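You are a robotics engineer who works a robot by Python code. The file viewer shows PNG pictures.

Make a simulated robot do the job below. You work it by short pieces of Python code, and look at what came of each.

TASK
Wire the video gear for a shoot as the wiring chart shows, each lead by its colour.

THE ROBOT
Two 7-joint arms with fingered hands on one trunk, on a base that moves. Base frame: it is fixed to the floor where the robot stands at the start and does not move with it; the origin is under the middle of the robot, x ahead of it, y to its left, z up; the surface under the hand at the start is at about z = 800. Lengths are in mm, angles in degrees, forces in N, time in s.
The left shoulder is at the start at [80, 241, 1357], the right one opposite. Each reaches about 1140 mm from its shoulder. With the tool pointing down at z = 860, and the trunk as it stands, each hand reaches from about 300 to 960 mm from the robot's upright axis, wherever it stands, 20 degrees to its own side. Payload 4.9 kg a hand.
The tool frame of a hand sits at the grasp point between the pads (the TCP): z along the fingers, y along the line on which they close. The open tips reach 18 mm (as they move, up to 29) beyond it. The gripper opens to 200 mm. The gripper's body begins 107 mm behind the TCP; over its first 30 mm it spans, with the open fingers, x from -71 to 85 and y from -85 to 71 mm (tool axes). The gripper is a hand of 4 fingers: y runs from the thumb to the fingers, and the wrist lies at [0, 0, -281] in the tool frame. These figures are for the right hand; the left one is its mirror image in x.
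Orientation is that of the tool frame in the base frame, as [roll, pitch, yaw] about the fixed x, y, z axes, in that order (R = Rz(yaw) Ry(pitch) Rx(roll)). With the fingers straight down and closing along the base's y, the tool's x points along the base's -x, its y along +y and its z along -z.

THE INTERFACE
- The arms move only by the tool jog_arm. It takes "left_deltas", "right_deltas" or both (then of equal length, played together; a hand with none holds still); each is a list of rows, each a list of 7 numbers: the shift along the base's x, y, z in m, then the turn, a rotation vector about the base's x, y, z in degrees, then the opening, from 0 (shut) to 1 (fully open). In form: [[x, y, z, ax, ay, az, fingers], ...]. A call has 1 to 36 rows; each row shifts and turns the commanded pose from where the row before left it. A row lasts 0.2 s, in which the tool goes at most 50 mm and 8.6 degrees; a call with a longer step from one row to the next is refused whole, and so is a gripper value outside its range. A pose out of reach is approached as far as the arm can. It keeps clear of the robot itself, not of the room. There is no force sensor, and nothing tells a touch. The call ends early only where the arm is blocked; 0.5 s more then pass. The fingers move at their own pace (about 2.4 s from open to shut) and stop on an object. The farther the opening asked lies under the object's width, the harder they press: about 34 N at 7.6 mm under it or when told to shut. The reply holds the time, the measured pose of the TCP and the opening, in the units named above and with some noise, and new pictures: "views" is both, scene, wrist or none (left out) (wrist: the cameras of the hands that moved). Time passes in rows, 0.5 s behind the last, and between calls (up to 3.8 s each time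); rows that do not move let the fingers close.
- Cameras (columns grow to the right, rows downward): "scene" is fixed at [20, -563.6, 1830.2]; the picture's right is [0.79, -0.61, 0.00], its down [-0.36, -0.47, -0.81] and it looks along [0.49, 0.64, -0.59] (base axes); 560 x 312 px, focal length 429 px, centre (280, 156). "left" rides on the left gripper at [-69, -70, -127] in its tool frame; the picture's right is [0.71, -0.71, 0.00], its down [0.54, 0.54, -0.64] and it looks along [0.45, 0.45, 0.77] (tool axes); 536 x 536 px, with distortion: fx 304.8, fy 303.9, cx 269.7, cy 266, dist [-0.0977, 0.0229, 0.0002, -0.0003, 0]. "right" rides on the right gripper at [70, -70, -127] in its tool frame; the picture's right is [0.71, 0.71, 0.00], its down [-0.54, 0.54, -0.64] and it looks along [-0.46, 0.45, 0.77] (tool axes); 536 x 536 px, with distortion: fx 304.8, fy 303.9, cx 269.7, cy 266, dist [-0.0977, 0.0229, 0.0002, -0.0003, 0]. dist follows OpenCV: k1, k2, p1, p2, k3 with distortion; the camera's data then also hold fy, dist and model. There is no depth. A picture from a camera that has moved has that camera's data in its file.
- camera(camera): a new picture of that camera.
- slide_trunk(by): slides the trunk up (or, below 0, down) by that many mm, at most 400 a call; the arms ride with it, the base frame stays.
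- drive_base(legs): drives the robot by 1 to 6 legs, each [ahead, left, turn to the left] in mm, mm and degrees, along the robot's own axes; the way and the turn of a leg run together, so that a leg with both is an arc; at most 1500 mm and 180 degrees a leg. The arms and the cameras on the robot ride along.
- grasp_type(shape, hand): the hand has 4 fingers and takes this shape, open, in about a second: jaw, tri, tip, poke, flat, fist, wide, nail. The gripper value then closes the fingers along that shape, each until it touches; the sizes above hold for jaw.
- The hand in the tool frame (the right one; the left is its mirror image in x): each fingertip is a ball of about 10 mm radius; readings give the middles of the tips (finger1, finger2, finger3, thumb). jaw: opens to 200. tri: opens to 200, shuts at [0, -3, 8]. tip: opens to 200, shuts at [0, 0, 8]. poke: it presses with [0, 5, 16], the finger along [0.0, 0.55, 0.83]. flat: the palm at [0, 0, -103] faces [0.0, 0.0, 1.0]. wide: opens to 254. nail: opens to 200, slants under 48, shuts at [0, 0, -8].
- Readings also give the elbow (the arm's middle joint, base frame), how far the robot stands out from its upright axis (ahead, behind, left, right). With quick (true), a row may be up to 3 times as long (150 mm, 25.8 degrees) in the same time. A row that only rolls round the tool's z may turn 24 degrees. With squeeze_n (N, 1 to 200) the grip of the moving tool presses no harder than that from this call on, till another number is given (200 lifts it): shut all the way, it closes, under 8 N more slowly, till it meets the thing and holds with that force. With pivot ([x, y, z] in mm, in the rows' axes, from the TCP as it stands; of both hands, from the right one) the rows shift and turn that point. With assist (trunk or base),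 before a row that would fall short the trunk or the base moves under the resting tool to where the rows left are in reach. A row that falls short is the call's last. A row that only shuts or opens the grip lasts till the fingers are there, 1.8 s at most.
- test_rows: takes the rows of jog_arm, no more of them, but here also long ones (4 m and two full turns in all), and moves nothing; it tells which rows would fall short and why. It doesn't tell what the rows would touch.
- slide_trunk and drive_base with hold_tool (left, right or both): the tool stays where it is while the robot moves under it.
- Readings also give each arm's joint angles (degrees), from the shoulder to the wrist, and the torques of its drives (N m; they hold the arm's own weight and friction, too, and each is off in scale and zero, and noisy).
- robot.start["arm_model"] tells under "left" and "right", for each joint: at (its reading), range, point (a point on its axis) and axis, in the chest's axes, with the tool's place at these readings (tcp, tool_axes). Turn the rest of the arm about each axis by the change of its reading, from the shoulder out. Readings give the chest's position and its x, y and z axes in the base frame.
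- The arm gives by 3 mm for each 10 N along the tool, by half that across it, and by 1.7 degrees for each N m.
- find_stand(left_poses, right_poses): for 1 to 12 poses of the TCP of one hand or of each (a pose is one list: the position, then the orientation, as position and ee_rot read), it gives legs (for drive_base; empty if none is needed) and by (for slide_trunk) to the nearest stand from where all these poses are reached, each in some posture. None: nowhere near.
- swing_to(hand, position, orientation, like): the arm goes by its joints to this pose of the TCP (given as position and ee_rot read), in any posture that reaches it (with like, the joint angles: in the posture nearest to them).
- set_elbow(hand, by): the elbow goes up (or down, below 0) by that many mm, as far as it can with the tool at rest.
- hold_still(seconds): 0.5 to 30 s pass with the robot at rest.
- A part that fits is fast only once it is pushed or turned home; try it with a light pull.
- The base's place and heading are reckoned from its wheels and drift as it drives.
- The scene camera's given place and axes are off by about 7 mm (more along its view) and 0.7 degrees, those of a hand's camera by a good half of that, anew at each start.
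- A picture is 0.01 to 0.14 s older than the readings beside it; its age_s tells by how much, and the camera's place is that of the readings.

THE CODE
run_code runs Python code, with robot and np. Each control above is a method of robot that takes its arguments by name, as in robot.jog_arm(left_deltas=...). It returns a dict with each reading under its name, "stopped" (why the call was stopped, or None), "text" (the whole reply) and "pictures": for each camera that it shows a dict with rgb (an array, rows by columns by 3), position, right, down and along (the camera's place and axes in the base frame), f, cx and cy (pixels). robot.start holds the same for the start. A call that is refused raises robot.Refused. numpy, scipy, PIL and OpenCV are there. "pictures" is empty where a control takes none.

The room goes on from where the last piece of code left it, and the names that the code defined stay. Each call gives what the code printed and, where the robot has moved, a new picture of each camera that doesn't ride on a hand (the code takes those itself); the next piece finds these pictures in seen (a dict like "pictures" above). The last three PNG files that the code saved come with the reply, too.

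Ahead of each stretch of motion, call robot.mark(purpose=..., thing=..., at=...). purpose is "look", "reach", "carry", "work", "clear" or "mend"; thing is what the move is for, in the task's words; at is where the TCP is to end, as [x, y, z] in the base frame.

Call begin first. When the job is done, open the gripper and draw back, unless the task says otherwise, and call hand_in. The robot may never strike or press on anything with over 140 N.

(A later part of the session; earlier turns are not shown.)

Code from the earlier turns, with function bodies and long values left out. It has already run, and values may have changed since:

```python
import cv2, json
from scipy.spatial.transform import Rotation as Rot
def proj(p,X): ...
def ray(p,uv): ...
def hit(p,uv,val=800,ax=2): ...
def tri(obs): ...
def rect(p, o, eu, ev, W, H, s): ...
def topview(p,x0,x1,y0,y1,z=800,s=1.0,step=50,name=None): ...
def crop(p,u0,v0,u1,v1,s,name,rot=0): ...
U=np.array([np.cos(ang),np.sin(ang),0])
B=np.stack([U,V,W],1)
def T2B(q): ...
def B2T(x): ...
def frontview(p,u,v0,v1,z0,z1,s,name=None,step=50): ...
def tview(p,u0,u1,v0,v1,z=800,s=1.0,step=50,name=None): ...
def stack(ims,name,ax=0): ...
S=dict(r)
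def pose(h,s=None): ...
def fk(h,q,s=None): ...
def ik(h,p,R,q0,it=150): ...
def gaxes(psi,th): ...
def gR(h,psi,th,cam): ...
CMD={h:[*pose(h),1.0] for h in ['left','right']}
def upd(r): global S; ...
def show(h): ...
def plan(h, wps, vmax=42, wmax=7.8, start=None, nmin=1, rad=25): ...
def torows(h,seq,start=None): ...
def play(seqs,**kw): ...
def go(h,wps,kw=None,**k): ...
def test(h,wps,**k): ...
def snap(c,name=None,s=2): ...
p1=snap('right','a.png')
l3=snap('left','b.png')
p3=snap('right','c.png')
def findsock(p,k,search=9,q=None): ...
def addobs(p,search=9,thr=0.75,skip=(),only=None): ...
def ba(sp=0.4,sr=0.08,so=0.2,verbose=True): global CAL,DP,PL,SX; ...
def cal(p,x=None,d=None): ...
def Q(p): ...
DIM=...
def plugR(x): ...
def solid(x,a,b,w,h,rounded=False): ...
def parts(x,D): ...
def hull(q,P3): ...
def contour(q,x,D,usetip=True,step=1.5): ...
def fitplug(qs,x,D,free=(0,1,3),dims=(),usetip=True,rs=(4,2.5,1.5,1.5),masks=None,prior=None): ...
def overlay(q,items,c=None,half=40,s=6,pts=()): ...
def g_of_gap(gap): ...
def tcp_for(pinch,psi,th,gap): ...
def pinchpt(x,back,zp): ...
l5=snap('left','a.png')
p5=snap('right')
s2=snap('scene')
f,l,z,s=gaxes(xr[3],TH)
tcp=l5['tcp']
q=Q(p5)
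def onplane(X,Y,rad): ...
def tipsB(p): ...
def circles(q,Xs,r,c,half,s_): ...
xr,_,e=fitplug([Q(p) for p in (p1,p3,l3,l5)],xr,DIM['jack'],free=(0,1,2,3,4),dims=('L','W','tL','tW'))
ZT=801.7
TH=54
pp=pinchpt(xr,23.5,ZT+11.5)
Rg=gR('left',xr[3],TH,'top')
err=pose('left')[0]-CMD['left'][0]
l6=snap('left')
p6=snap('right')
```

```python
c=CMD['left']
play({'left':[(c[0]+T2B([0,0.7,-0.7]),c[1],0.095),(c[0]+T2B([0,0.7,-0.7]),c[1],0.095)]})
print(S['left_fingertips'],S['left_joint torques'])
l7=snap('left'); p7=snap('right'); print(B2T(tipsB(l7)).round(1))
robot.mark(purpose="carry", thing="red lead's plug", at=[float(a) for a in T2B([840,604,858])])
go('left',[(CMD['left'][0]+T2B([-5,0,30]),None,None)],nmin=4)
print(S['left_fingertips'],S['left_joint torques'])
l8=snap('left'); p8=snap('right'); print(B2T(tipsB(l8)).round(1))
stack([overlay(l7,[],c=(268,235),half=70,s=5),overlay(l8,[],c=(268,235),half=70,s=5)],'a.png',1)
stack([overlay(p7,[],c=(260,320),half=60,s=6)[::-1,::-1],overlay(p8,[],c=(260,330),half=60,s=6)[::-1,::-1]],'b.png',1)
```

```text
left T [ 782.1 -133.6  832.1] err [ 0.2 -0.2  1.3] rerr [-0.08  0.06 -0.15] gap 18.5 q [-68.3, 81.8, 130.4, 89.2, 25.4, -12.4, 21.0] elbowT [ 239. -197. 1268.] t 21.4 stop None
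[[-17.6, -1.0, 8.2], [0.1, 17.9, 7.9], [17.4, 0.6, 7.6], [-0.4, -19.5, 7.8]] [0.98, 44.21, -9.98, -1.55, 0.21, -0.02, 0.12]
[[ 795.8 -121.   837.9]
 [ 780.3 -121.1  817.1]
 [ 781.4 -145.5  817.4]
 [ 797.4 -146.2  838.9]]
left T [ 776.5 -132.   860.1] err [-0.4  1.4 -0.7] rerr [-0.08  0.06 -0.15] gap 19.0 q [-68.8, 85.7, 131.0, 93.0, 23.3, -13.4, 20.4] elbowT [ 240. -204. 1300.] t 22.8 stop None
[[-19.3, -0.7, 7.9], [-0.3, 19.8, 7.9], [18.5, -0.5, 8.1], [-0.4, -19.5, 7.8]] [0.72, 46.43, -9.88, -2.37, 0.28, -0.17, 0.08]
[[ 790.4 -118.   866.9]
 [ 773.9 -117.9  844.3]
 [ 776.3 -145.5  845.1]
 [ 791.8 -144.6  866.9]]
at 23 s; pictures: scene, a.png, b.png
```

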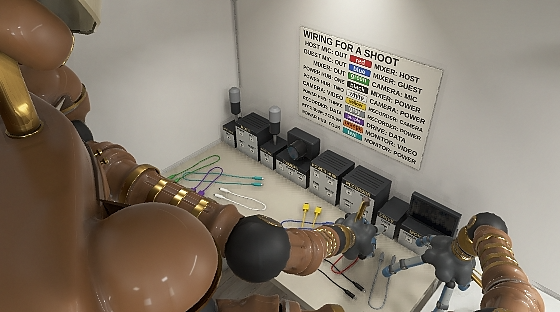

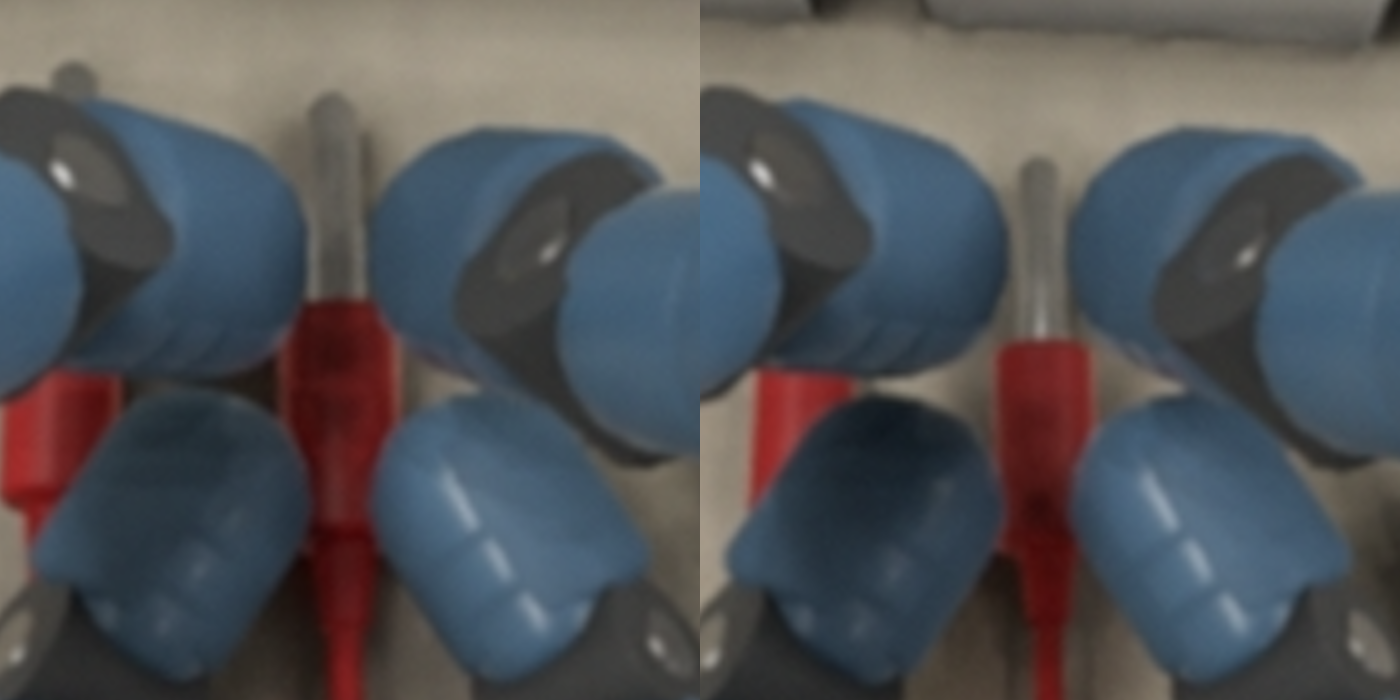

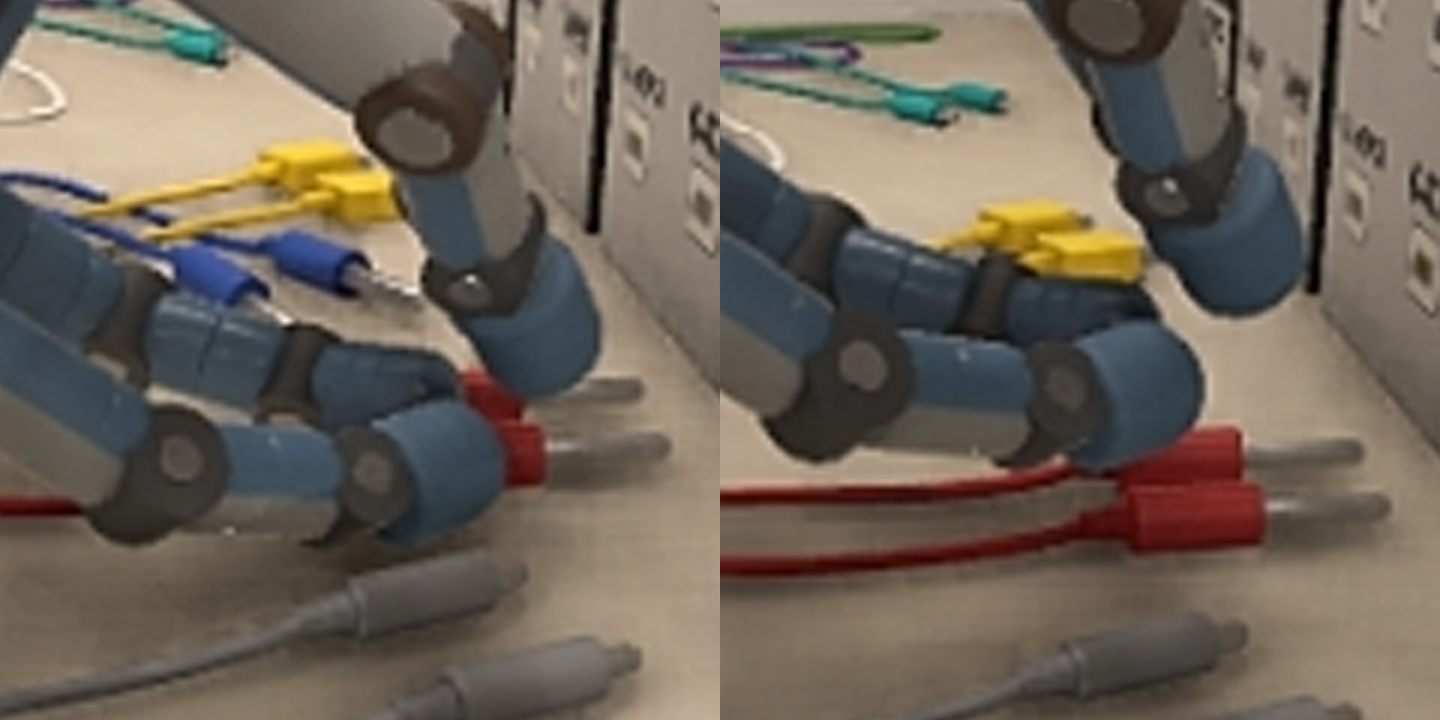

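```python
def fingerpts(r): return [(r,8),(r+13.5,-11),(68+0.45*(r-31.5),-49),(54,-112)]
def fmask(q,p,r=None,grow=0):
    m=np.zeros((536,536),np.uint8)
    for t in p['tips']:
        rr=np.hypot(t[0],t[1]); d=np.array([round(t[0]/rr),round(t[1]/rr),0]); pts=[d*a+np.array([0,0,b]) for a,b in fingerpts(rr if r is None else r)]
        for a,b,ra,rb in zip(pts[:-1],pts[1:],(12.5,15,15),(15,15,15)):
            for k in np.linspace(0,1,10):
                X=p['tcp']+p['R']@(a+(b-a)*k); dd=X-q['position']; dist=np.linalg.norm(dd)
                if dd@q['along']<25: continue
                uv=proj(q,X); cv2.circle(m,(int(round(uv[0])),int(round(uv[1]))),int((ra+(rb-ra)*k+grow)/(dd@q['along'])*q['f']),1,-1)
    return m.astype(bool)
xr,_,e=fitplug([Q(l8),Q(p8)],xr,DIM['jack'],free=(0,1,2,3),masks=[fmask(Q(l8),l8,grow=-1.5),fmask(Q(p8),l8,grow=-1)]);print(xr.round(2),e)
stack([overlay(Q(l8),[(xr,DIM['jack'])],half=50,s=7),overlay(Q(p8),[(xr,DIM['jack'])],half=50,s=7)],'a.png',1)
```

```text
[ 802.54 -132.49  808.68    5.48   -0.54    0.  ] 0.4425944794255141
at 23 s; pictures: a.png
```

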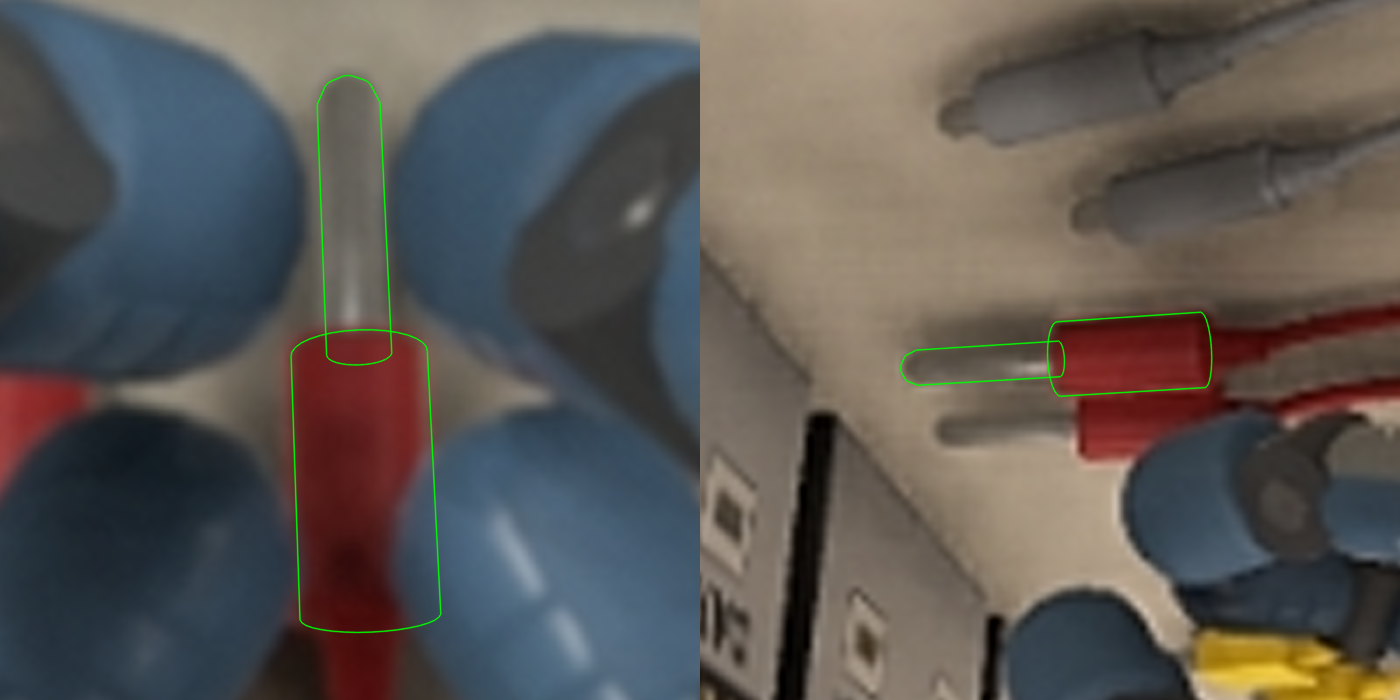

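```python
xr=np.array([802.5,-132.0,808.6,3.7,0,0]); TH=50
Rg=gR('left',xr[3],TH,'top')
tf=tcp_for(pinchpt(xr,23,ZT+9.3),xr[3],TH,11.0)
robot.mark(purpose="mend", thing="red lead's plug", at=[float(a) for a in tf])
g1=g_of_gap(19.5)
play({'left':[(tf+T2B([0,0,22]),Rg,g1),(tf+T2B([0,0,9]),Rg,g1),(tf+T2B([0,0,2.5]),Rg,g1)]})
print(S['left_fingertips'],S['left_joint torques'])
l6=snap('left');p6=snap('right'); print(B2T(tipsB(l6)).round(1))
play({'left':[(tf,Rg,0.09),(tf,Rg,0.09)]})
print(S['left_fingertips'],S['left_joint torques'])
l7=snap('left'); p7=snap('right'); print(B2T(tipsB(l7)).round(1))
stack([overlay(l6,[],c=(268,235),half=70,s=5),overlay(l7,[],c=(268,235),half=70,s=5)],'a.png',1)
stack([overlay(p6,[],c=(260,320),half=60,s=6)[::-1,::-1],overlay(p7,[],c=(260,320),half=60,s=6)[::-1,::-1]],'b.png',1)
```

```text
left T [ 781.2 -133.3  832.3] err [-2.2 -0.1  1.8] rerr [ 0.14  0.04 -0.  ] gap 35.9 q [-64.3, 86.3, 133.9, 88.8, 20.1, -11.3, 19.4] elbowT [ 271. -198. 1305.] t 23.8 stop None
[[-28.0, 0.4, 8.0], [-1.0, 25.2, 6.9], [27.1, 0.3, 7.8], [0.1, -27.4, 8.2]] [0.63, 46.15, -8.39, -3.03, 0.14, -0.1, 0.11]
[[ 798.6 -112.1  842.1]
 [ 774.3 -115.2  814.8]
 [ 776.  -152.6  812.4]
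 [ 801.1 -151.5  841.8]]
left T [ 784.  -134.3  826.5] err [ 0.6 -1.1 -1.5] rerr [ 0.14  0.04 -0.  ] gap 20.7 q [-64.3, 86.0, 133.9, 88.6, 20.3, -11.3, 19.5] elbowT [ 270. -196. 1301.] t 24.7 stop None
[[-9.7, 0.0, 2.7], [-2.1, 14.4, 5.3], [15.5, -3.0, 4.2], [-0.4, -12.3, 3.7]] [0.5, 47.37, -9.73, -3.74, 0.26, -0.16, 0.15]
[[ 790.  -127.   830. ]
 [ 781.7 -122.7  816.5]
 [ 782.4 -147.5  817. ]
 [ 793.1 -142.2  831. ]]
at 25 s; pictures: scene, a.png, b.png
```

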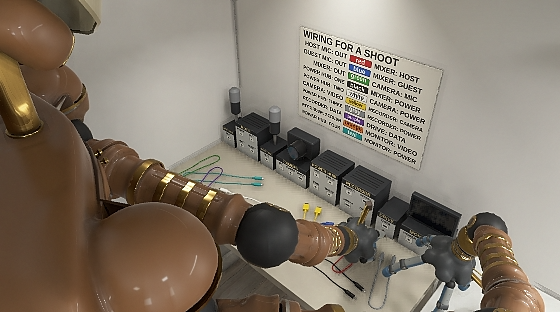

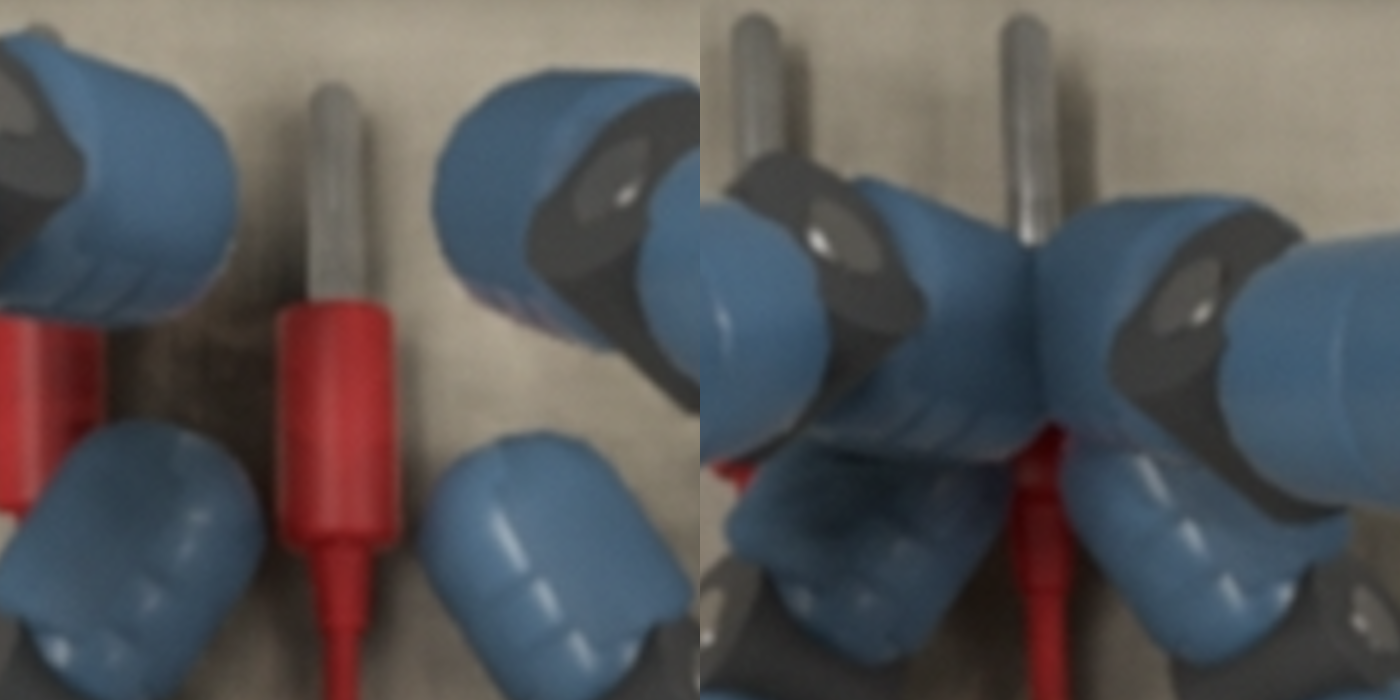

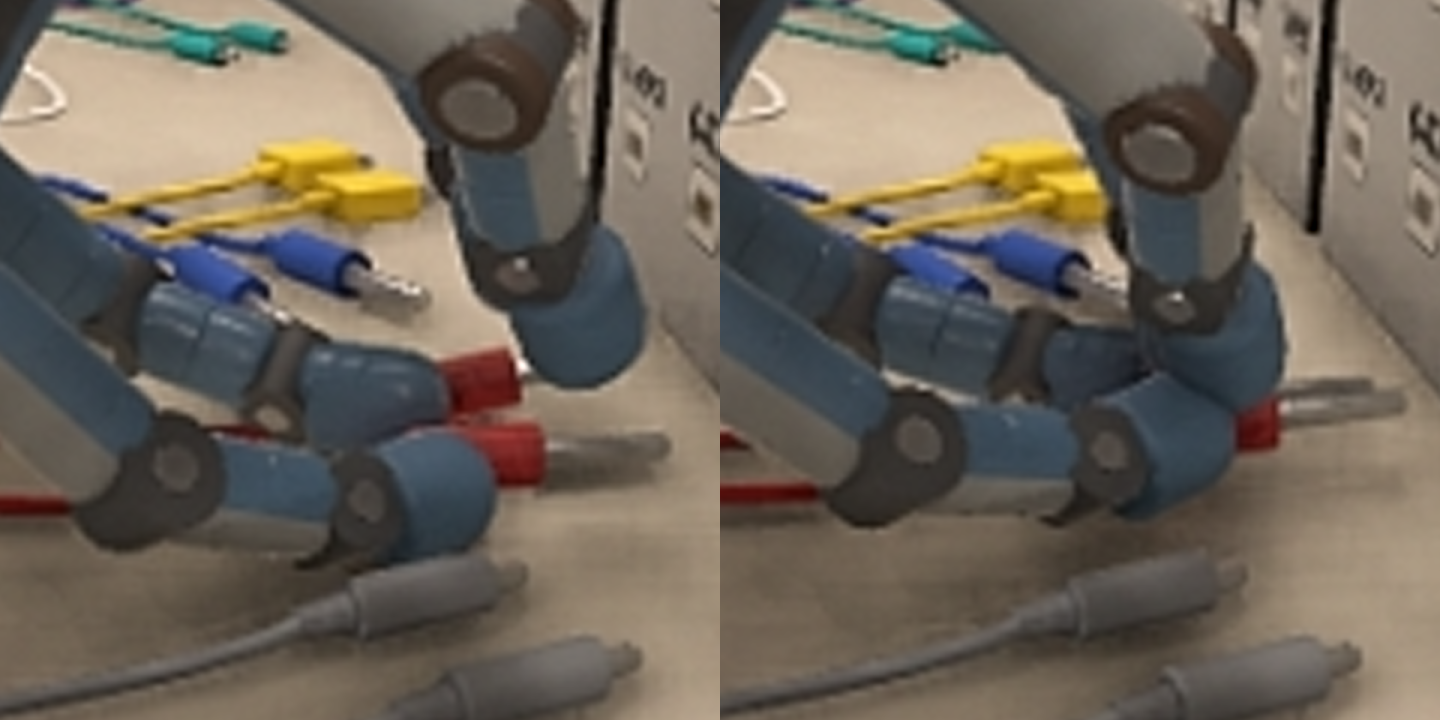

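```python
l9=snap('left'); p9=snap('right')
def px(p,X,Y,c,half,s,flip=False):
    if flip: X=2*half*s-1-X; Y=2*half*s-1-Y
    return (int(c[0])-half+(X+.5)/s-.5,int(c[1])-half+(Y+.5)/s-.5)
Xt,e=tri([(Q(l7),px(l7,325,14,(268,235),70,5)),(Q(p7),px(p7,688,400,(260,320),60,6,True))]);print(B2T(Xt),e)
x0=np.r_[B2T(Xt)-[30,1.5,2],3,4,0]
xh,_,e=fitplug([Q(l9),Q(p9)],x0,DIM['jack'],free=(0,1,2,3,4),masks=[fmask(Q(l9),l7,grow=-1),fmask(Q(p9),l7,grow=-1)]);print(xh.round(2),e)
stack([overlay(Q(l9),[(xh,DIM['jack'])],half=60,s=6),overlay(Q(p9),[(xh,DIM['jack'])],half=40,s=9)[::-1,::-1]],'a.png',1)
stack([circles(Q(l9),tipsB(l7),10,(268,235),60,6),circles(Q(p9),tipsB(l7),10,(250,315),40,9)[::-1,::-1]],'b.png',1)
```

```text
[ 834.71191359 -130.91048262  819.16530181] [array([ 0.1, -0.5]), array([ 0.2, -0.1])]
[ 805.17 -133.72  816.88    6.25    1.96    0.  ] 0.26655742917358294
at 25 s; pictures: a.png, b.png
```

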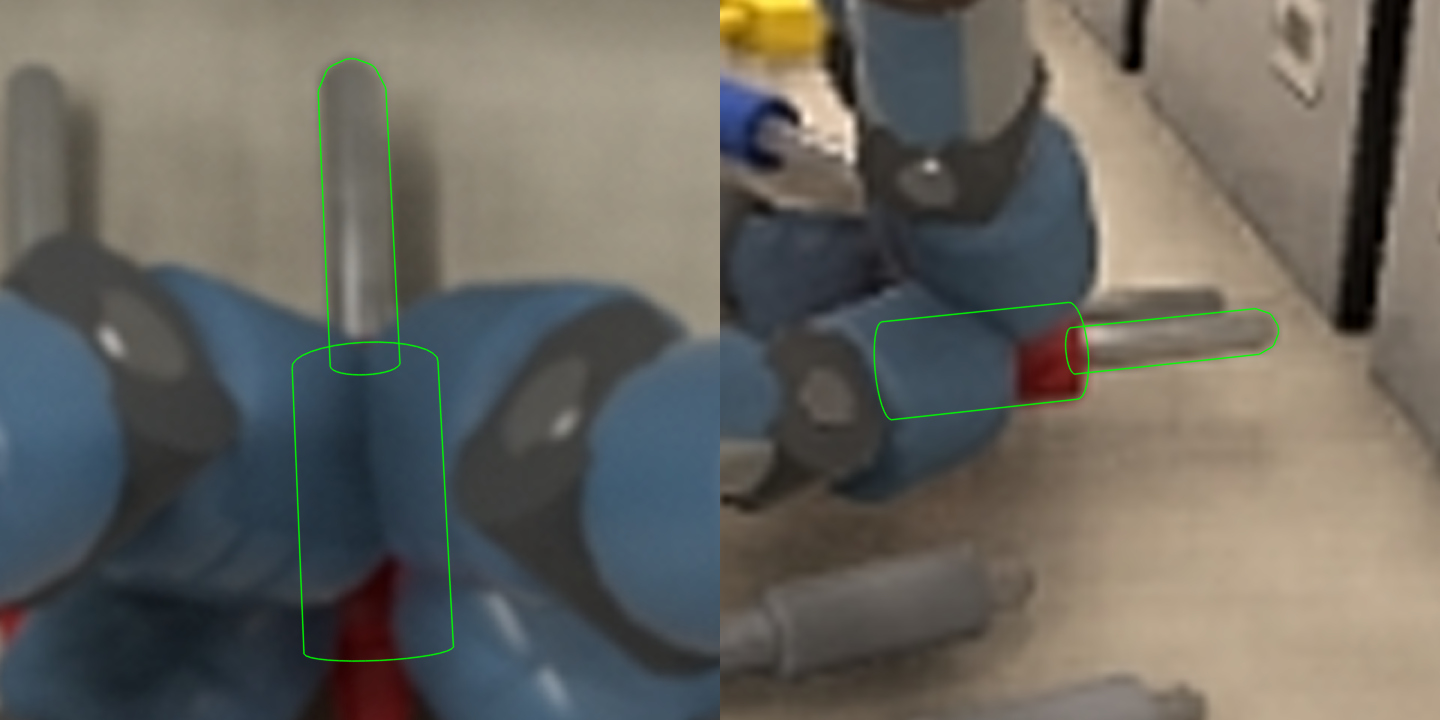

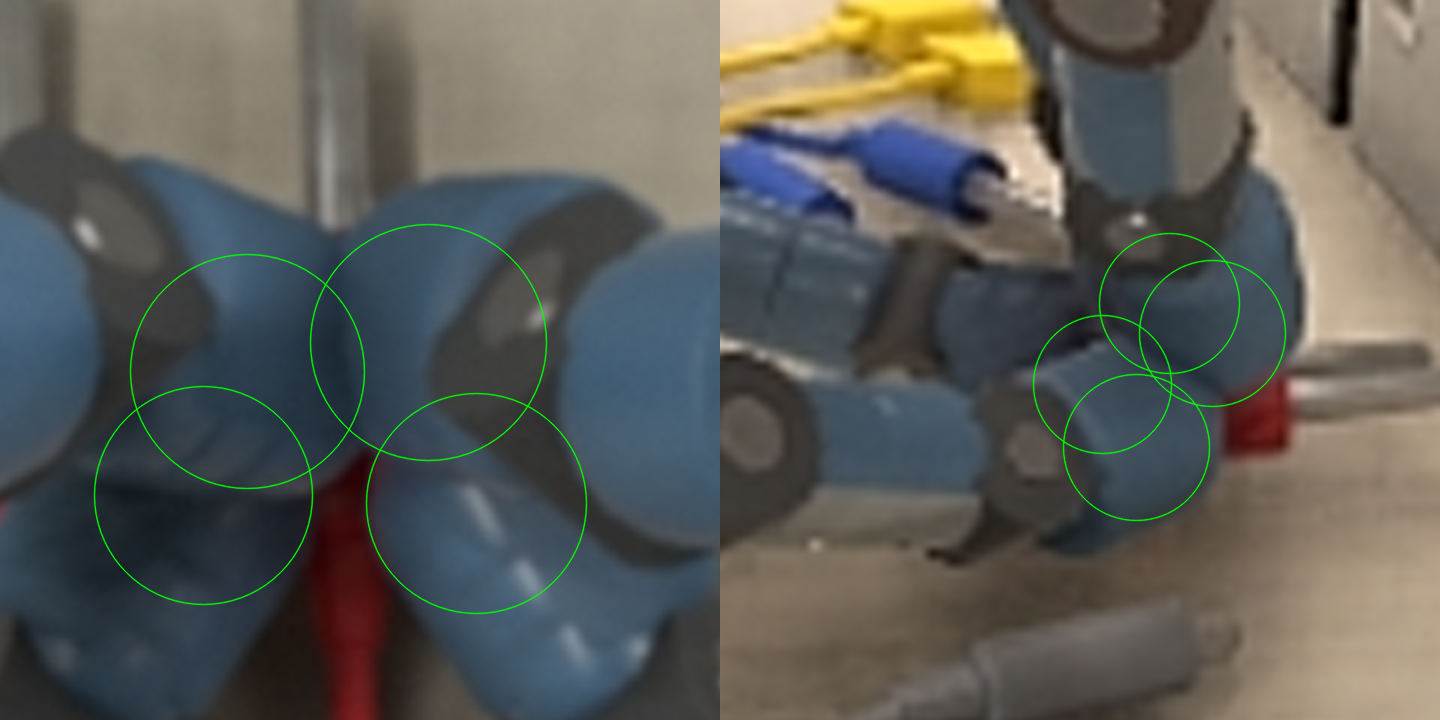

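```python
def inhand(x,p):
    return p['R'].T@(T2B(x[:3])-p['tcp']), p['R'].T@plugR(x)
def outhand(ih,tcp,R):
    e=Rot.from_matrix(B.T@R@ih[1]).as_euler('ZYX',degrees=True)
    return np.r_[B2T(tcp+R@ih[0]),e[0],-e[1],e[2]]
IH=inhand(xh,l9)
robot.mark(purpose="carry", thing="red lead's plug", at=[float(a) for a in T2B([840,604,858])])
go('left',[(CMD['left'][0]+T2B([-12,0,50]),None,None)],nmin=4)
print(S['left_fingertips'])
l10=snap('left');p10=snap('right')
x0=outhand(IH,l10['tcp'],l10['R']);print(x0.round(2))
xh,_,e=fitplug([Q(l10),Q(p10)],x0,DIM['jack'],free=(0,1,2,3,4),masks=[fmask(Q(l10),l10,grow=-1),fmask(Q(p10),l10,grow=-1)]);print(xh.round(2),e)
stack([overlay(Q(l10),[(xh,DIM['jack'])],half=60,s=6),overlay(Q(p10),[(xh,DIM['jack'])],half=40,s=9)[::-1,::-1]],'a.png',1)
crop(p10,150,250,400,420,6,'b.png',rot=180)
```

```text
left T [ 769.9 -133.4  878. ] err [-1.4 -0.2 -0. ] rerr [ 0.05  0.09 -0.1 ] gap 17.9 q [-65.7, 92.6, 134.5, 95.5, 17.5, -12.8, 18.6] elbowT [ 260. -203. 1353.] t 26.4 stop None
[[-18.5, 0.3, 8.2], [1.2, 18.8, 8.9], [18.8, 0.2, 8.5], [-0.6, -18.3, 7.7]]
[ 791.11 -132.87  868.36    6.15    1.91   -0.08]
[ 790.34 -133.01  867.49    6.35    2.23   -0.08] 0.3439813856342181
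at 26 s; pictures: scene, a.png, b.png
```

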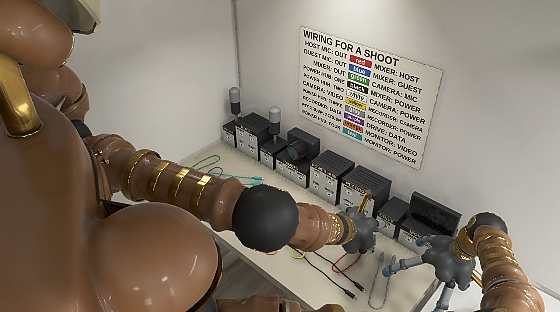

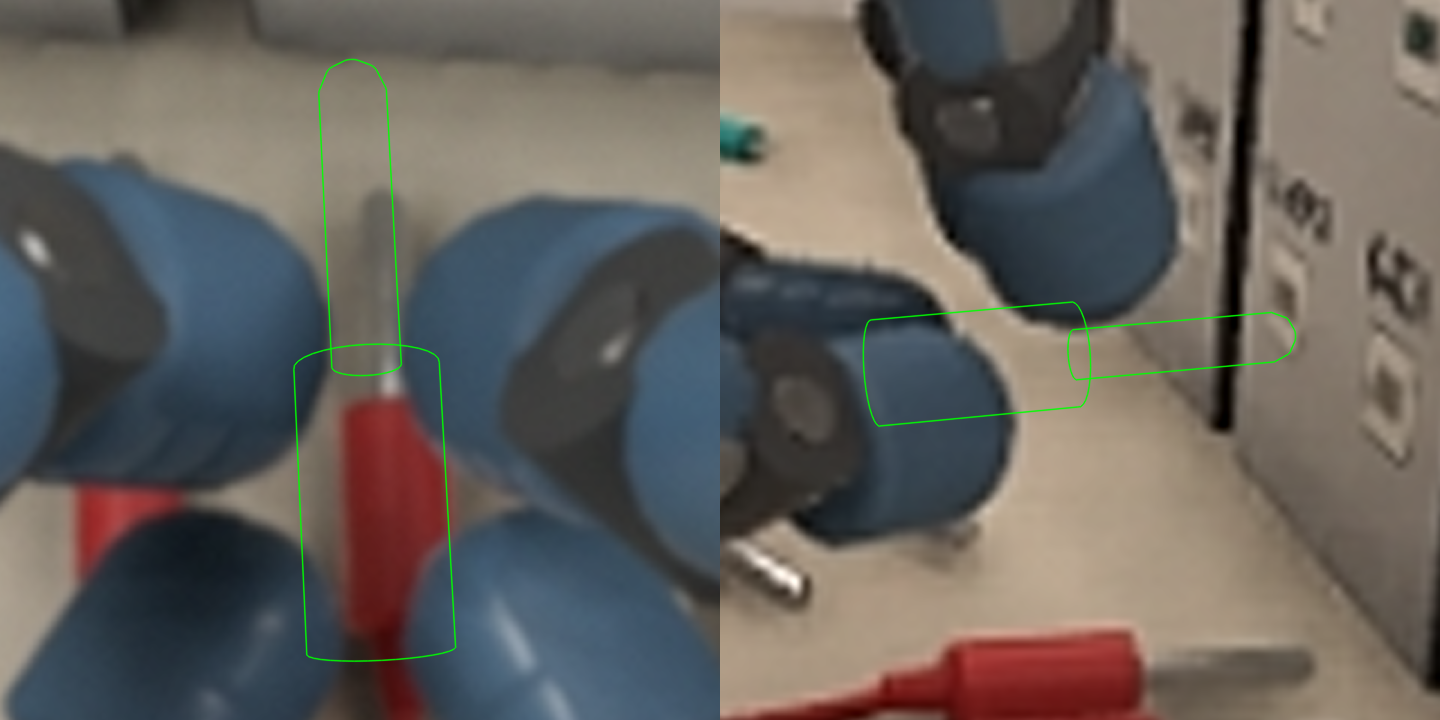

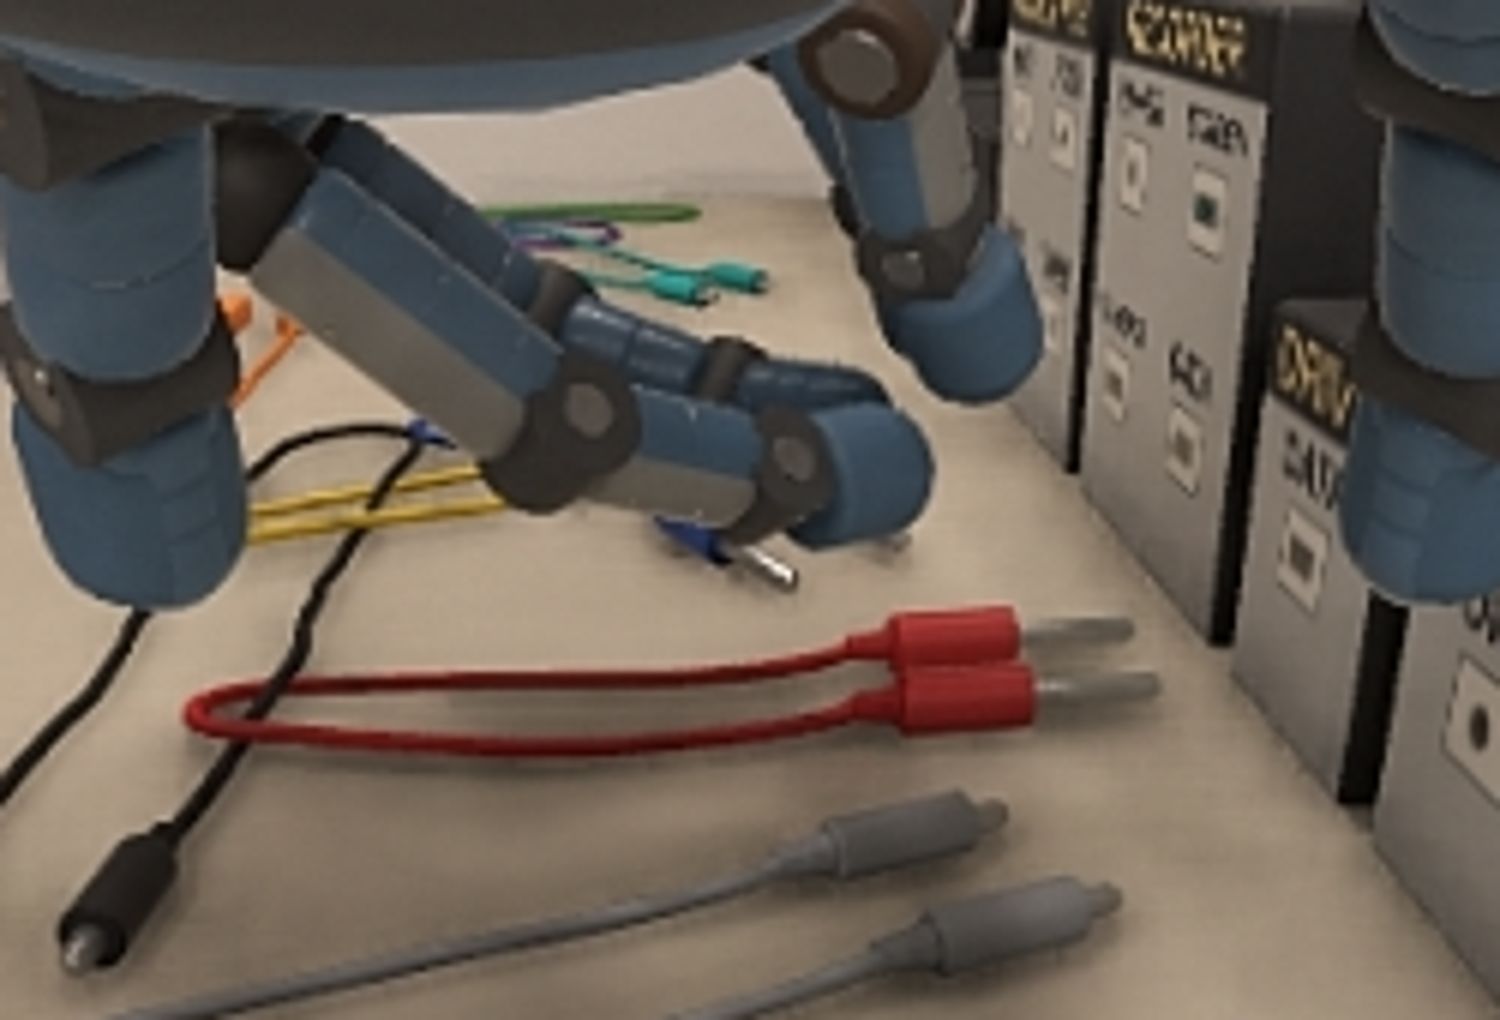

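```python
xr,_,e=fitplug([Q(l10),Q(p10)],[805,-133.5,808.6,5,0,0],DIM['jack'],free=(0,1,3),masks=[fmask(Q(l10),l10,grow=-2.5),None]);print(xr.round(2),e)
xr2,_,e=fitplug([Q(l10),Q(p10)],[806,-98,808.6,2,0,0],DIM['jack'],free=(0,1,3),masks=[fmask(Q(l10),l10,grow=-2.5),None]);print(xr2.round(2),e)
stack([overlay(Q(l10),[(xr,DIM['jack']),(xr2,DIM['jack'])],half=60,s=6),overlay(Q(p10),[(xr,DIM['jack']),(xr2,DIM['jack'])],half=40,s=9)[::-1,::-1]],'a.png',1)
```

```text
[ 803.55 -134.72  808.6     6.4     0.      0.  ] 0.50142847855383
[806.75 -97.93 808.6    0.75   0.     0.  ] 0.3182855666048917
at 26 s; pictures: a.png
```

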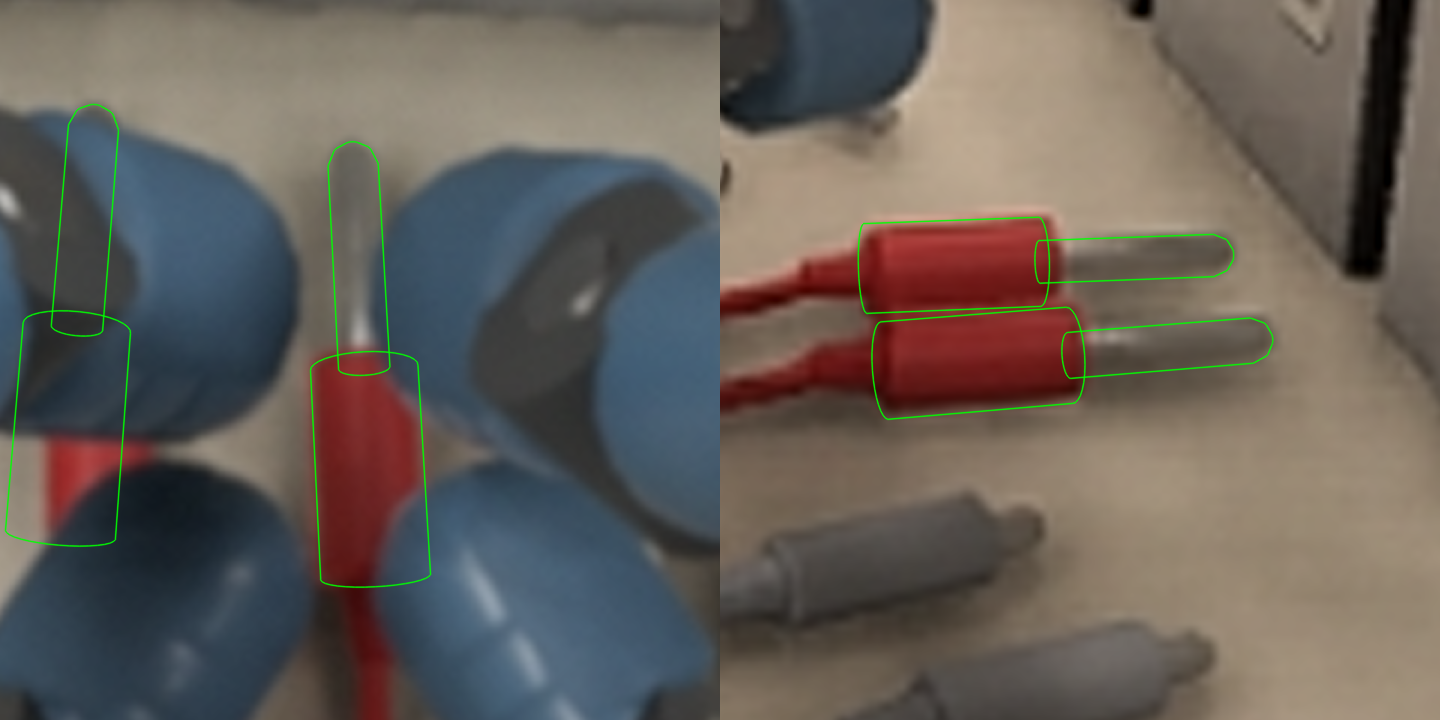

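```python
xr=np.array([804.2,-134.7,808.6,6,0,0]); TH=52
Rg=gR('left',xr[3],TH,'top')
tf=tcp_for(pinchpt(xr,21.5,ZT+9.3),xr[3],TH,12.5)
robot.mark(purpose="mend", thing="red lead's plug", at=[float(a) for a in tf])
g1=g_of_gap(19)
play({'left':[(tf+T2B([-4,0,32]),Rg,g1),(tf+T2B([0,0,16]),Rg,g1),(tf+T2B([0,0,6]),Rg,g1),(tf+T2B([0,0,1.0]),Rg,g1)]})
print(S['left_fingertips'],S['left_joint torques'])
l6=snap('left');p6=snap('right'); print(B2T(tipsB(l6)).round(1))
play({'left':[(tf,Rg,0.0)]*5},squeeze_n=6)
print(S['left_fingertips'],S['left_joint torques'])
l7=snap('left'); p7=snap('right'); print(B2T(tipsB(l7)).round(1))
stack([overlay(l6,[],c=(268,235),half=70,s=5),overlay(l7,[],c=(268,235),half=70,s=5)],'a.png',1)
stack([overlay(p6,[],c=(260,320),half=60,s=6)[::-1,::-1],overlay(p7,[],c=(260,320),half=60,s=6)[::-1,::-1]],'b.png',1)
```

```text
left T [ 785.6 -136.5  832.3] err [-0.9  0.   2.6] rerr [ 0.23  0.39 -0.08] gap 35.7 q [-66.7, 83.3, 130.8, 86.8, 23.6, -7.6, 21.7] elbowT [ 252. -199. 1282.] t 27.6 stop None
[[-27.2, 0.5, 8.4], [-2.9, 26.0, 6.8], [26.9, -0.2, 7.7], [0.2, -26.8, 9.0]] [1.09, 45.78, -8.66, -3.08, 0.14, -0.17, 0.24]
[[ 801.8 -115.2  842. ]
 [ 778.7 -116.6  815.4]
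 [ 781.9 -156.1  812.6]
 [ 806.2 -153.6  841.4]]
left T [ 785.5 -136.7  827.5] err [-1.  -0.1 -1.2] rerr [-0.09  0.18 -0.2 ] gap 0.2 q [-66.8, 82.8, 130.7, 86.6, 24.0, -7.8, 21.9] elbowT [ 250. -197. 1276.] t 29.1 stop None
[[-11.8, 1.4, 11.1], [-3.3, 15.1, 10.7], [14.6, -2.3, 11.8], [0.3, -11.6, 9.7]] [0.19, 46.94, -10.18, -2.0, 0.24, -0.09, 0.09]
[[ 797.8 -126.1  826.4]
 [ 787.4 -123.4  814.3]
 [ 790.6 -148.2  813.4]
 [ 798.8 -143.8  827.8]]
at 29 s; pictures: scene, a.png, b.png
```

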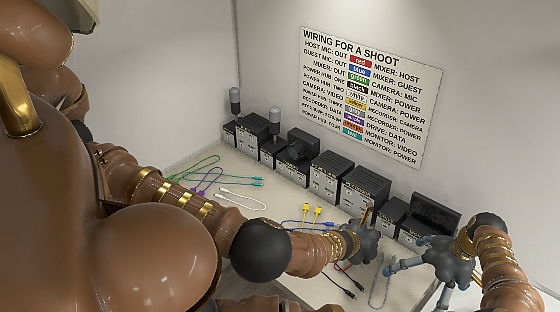

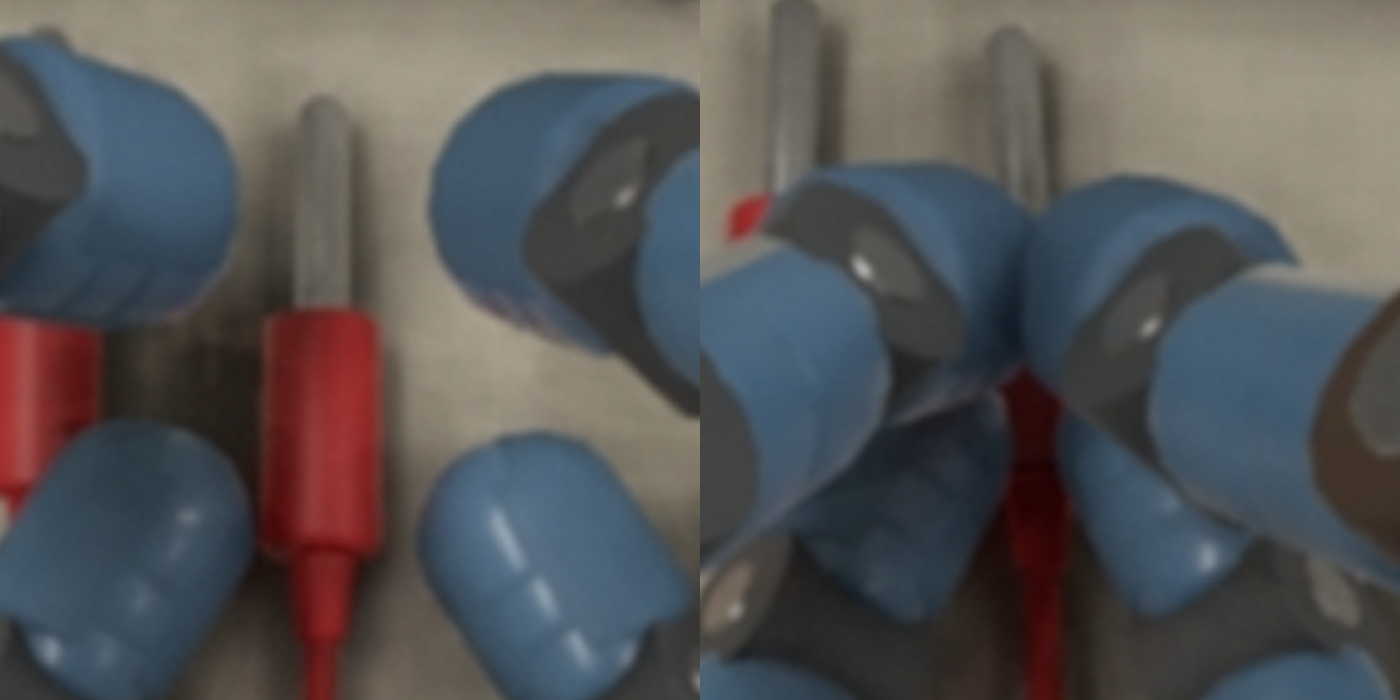

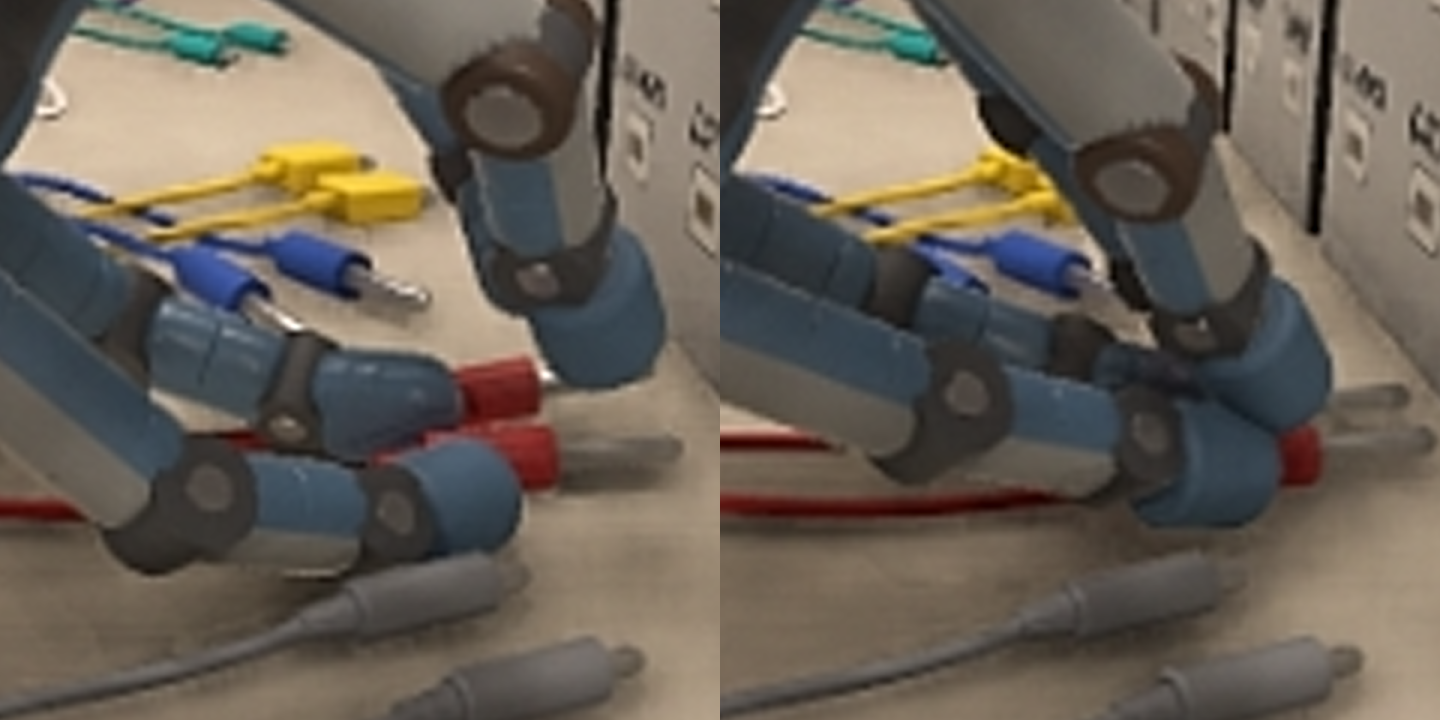

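```python
xh,_,e=fitplug([Q(l7),Q(p7)],[811,-134.5,809,8,0,0],DIM['jack'],free=(0,1,2,3,4),masks=[fmask(Q(l7),l7,grow=-1),fmask(Q(p7),l7,grow=-1)]);print(xh.round(2),e)
IH=inhand(xh,l7)
robot.mark(purpose="carry", thing="red lead's plug", at=[float(a) for a in T2B([840,604,858])])
c=CMD['left']
play({'left':[(c[0]+T2B([-k*2,0,k*8]),c[1],0.0) for k in (0.5,1.5,2.5,3.5)]})
print(S['left_fingertips'])
l10=snap('left');p10=snap('right')
x0=outhand(IH,l10['tcp'],l10['R']);print(x0.round(2))
stack([overlay(Q(l7),[(xh,DIM['jack'])],half=60,s=6),overlay(Q(p7),[(xh,DIM['jack'])],half=40,s=9)[::-1,::-1]],'a.png',1)
stack([overlay(Q(l10),[(x0,DIM['jack'])],half=60,s=6),overlay(Q(p10),[(x0,DIM['jack'])],half=40,s=9)[::-1,::-1]],'b.png',1)
```

```text
[ 811.84 -135.35  809.59    8.1     0.45    0.  ] 0.24687480480064053
left T [ 778.6 -137.5  857. ] err [-0.9 -1.   0.3] rerr [-0.09  0.18 -0.2 ] gap 0.2 q [-67.5, 86.8, 131.4, 90.8, 22.2, -9.0, 21.1] elbowT [ 247. -202. 1307.] t 30.7 stop None
[[-11.8, 1.4, 11.1], [0.6, 11.2, 10.3], [13.0, -0.4, 12.1], [0.2, -9.0, 10.1]]
[ 804.9  -136.18  839.09    8.1     0.45    0.  ]
at 31 s; pictures: scene, a.png, b.png
```

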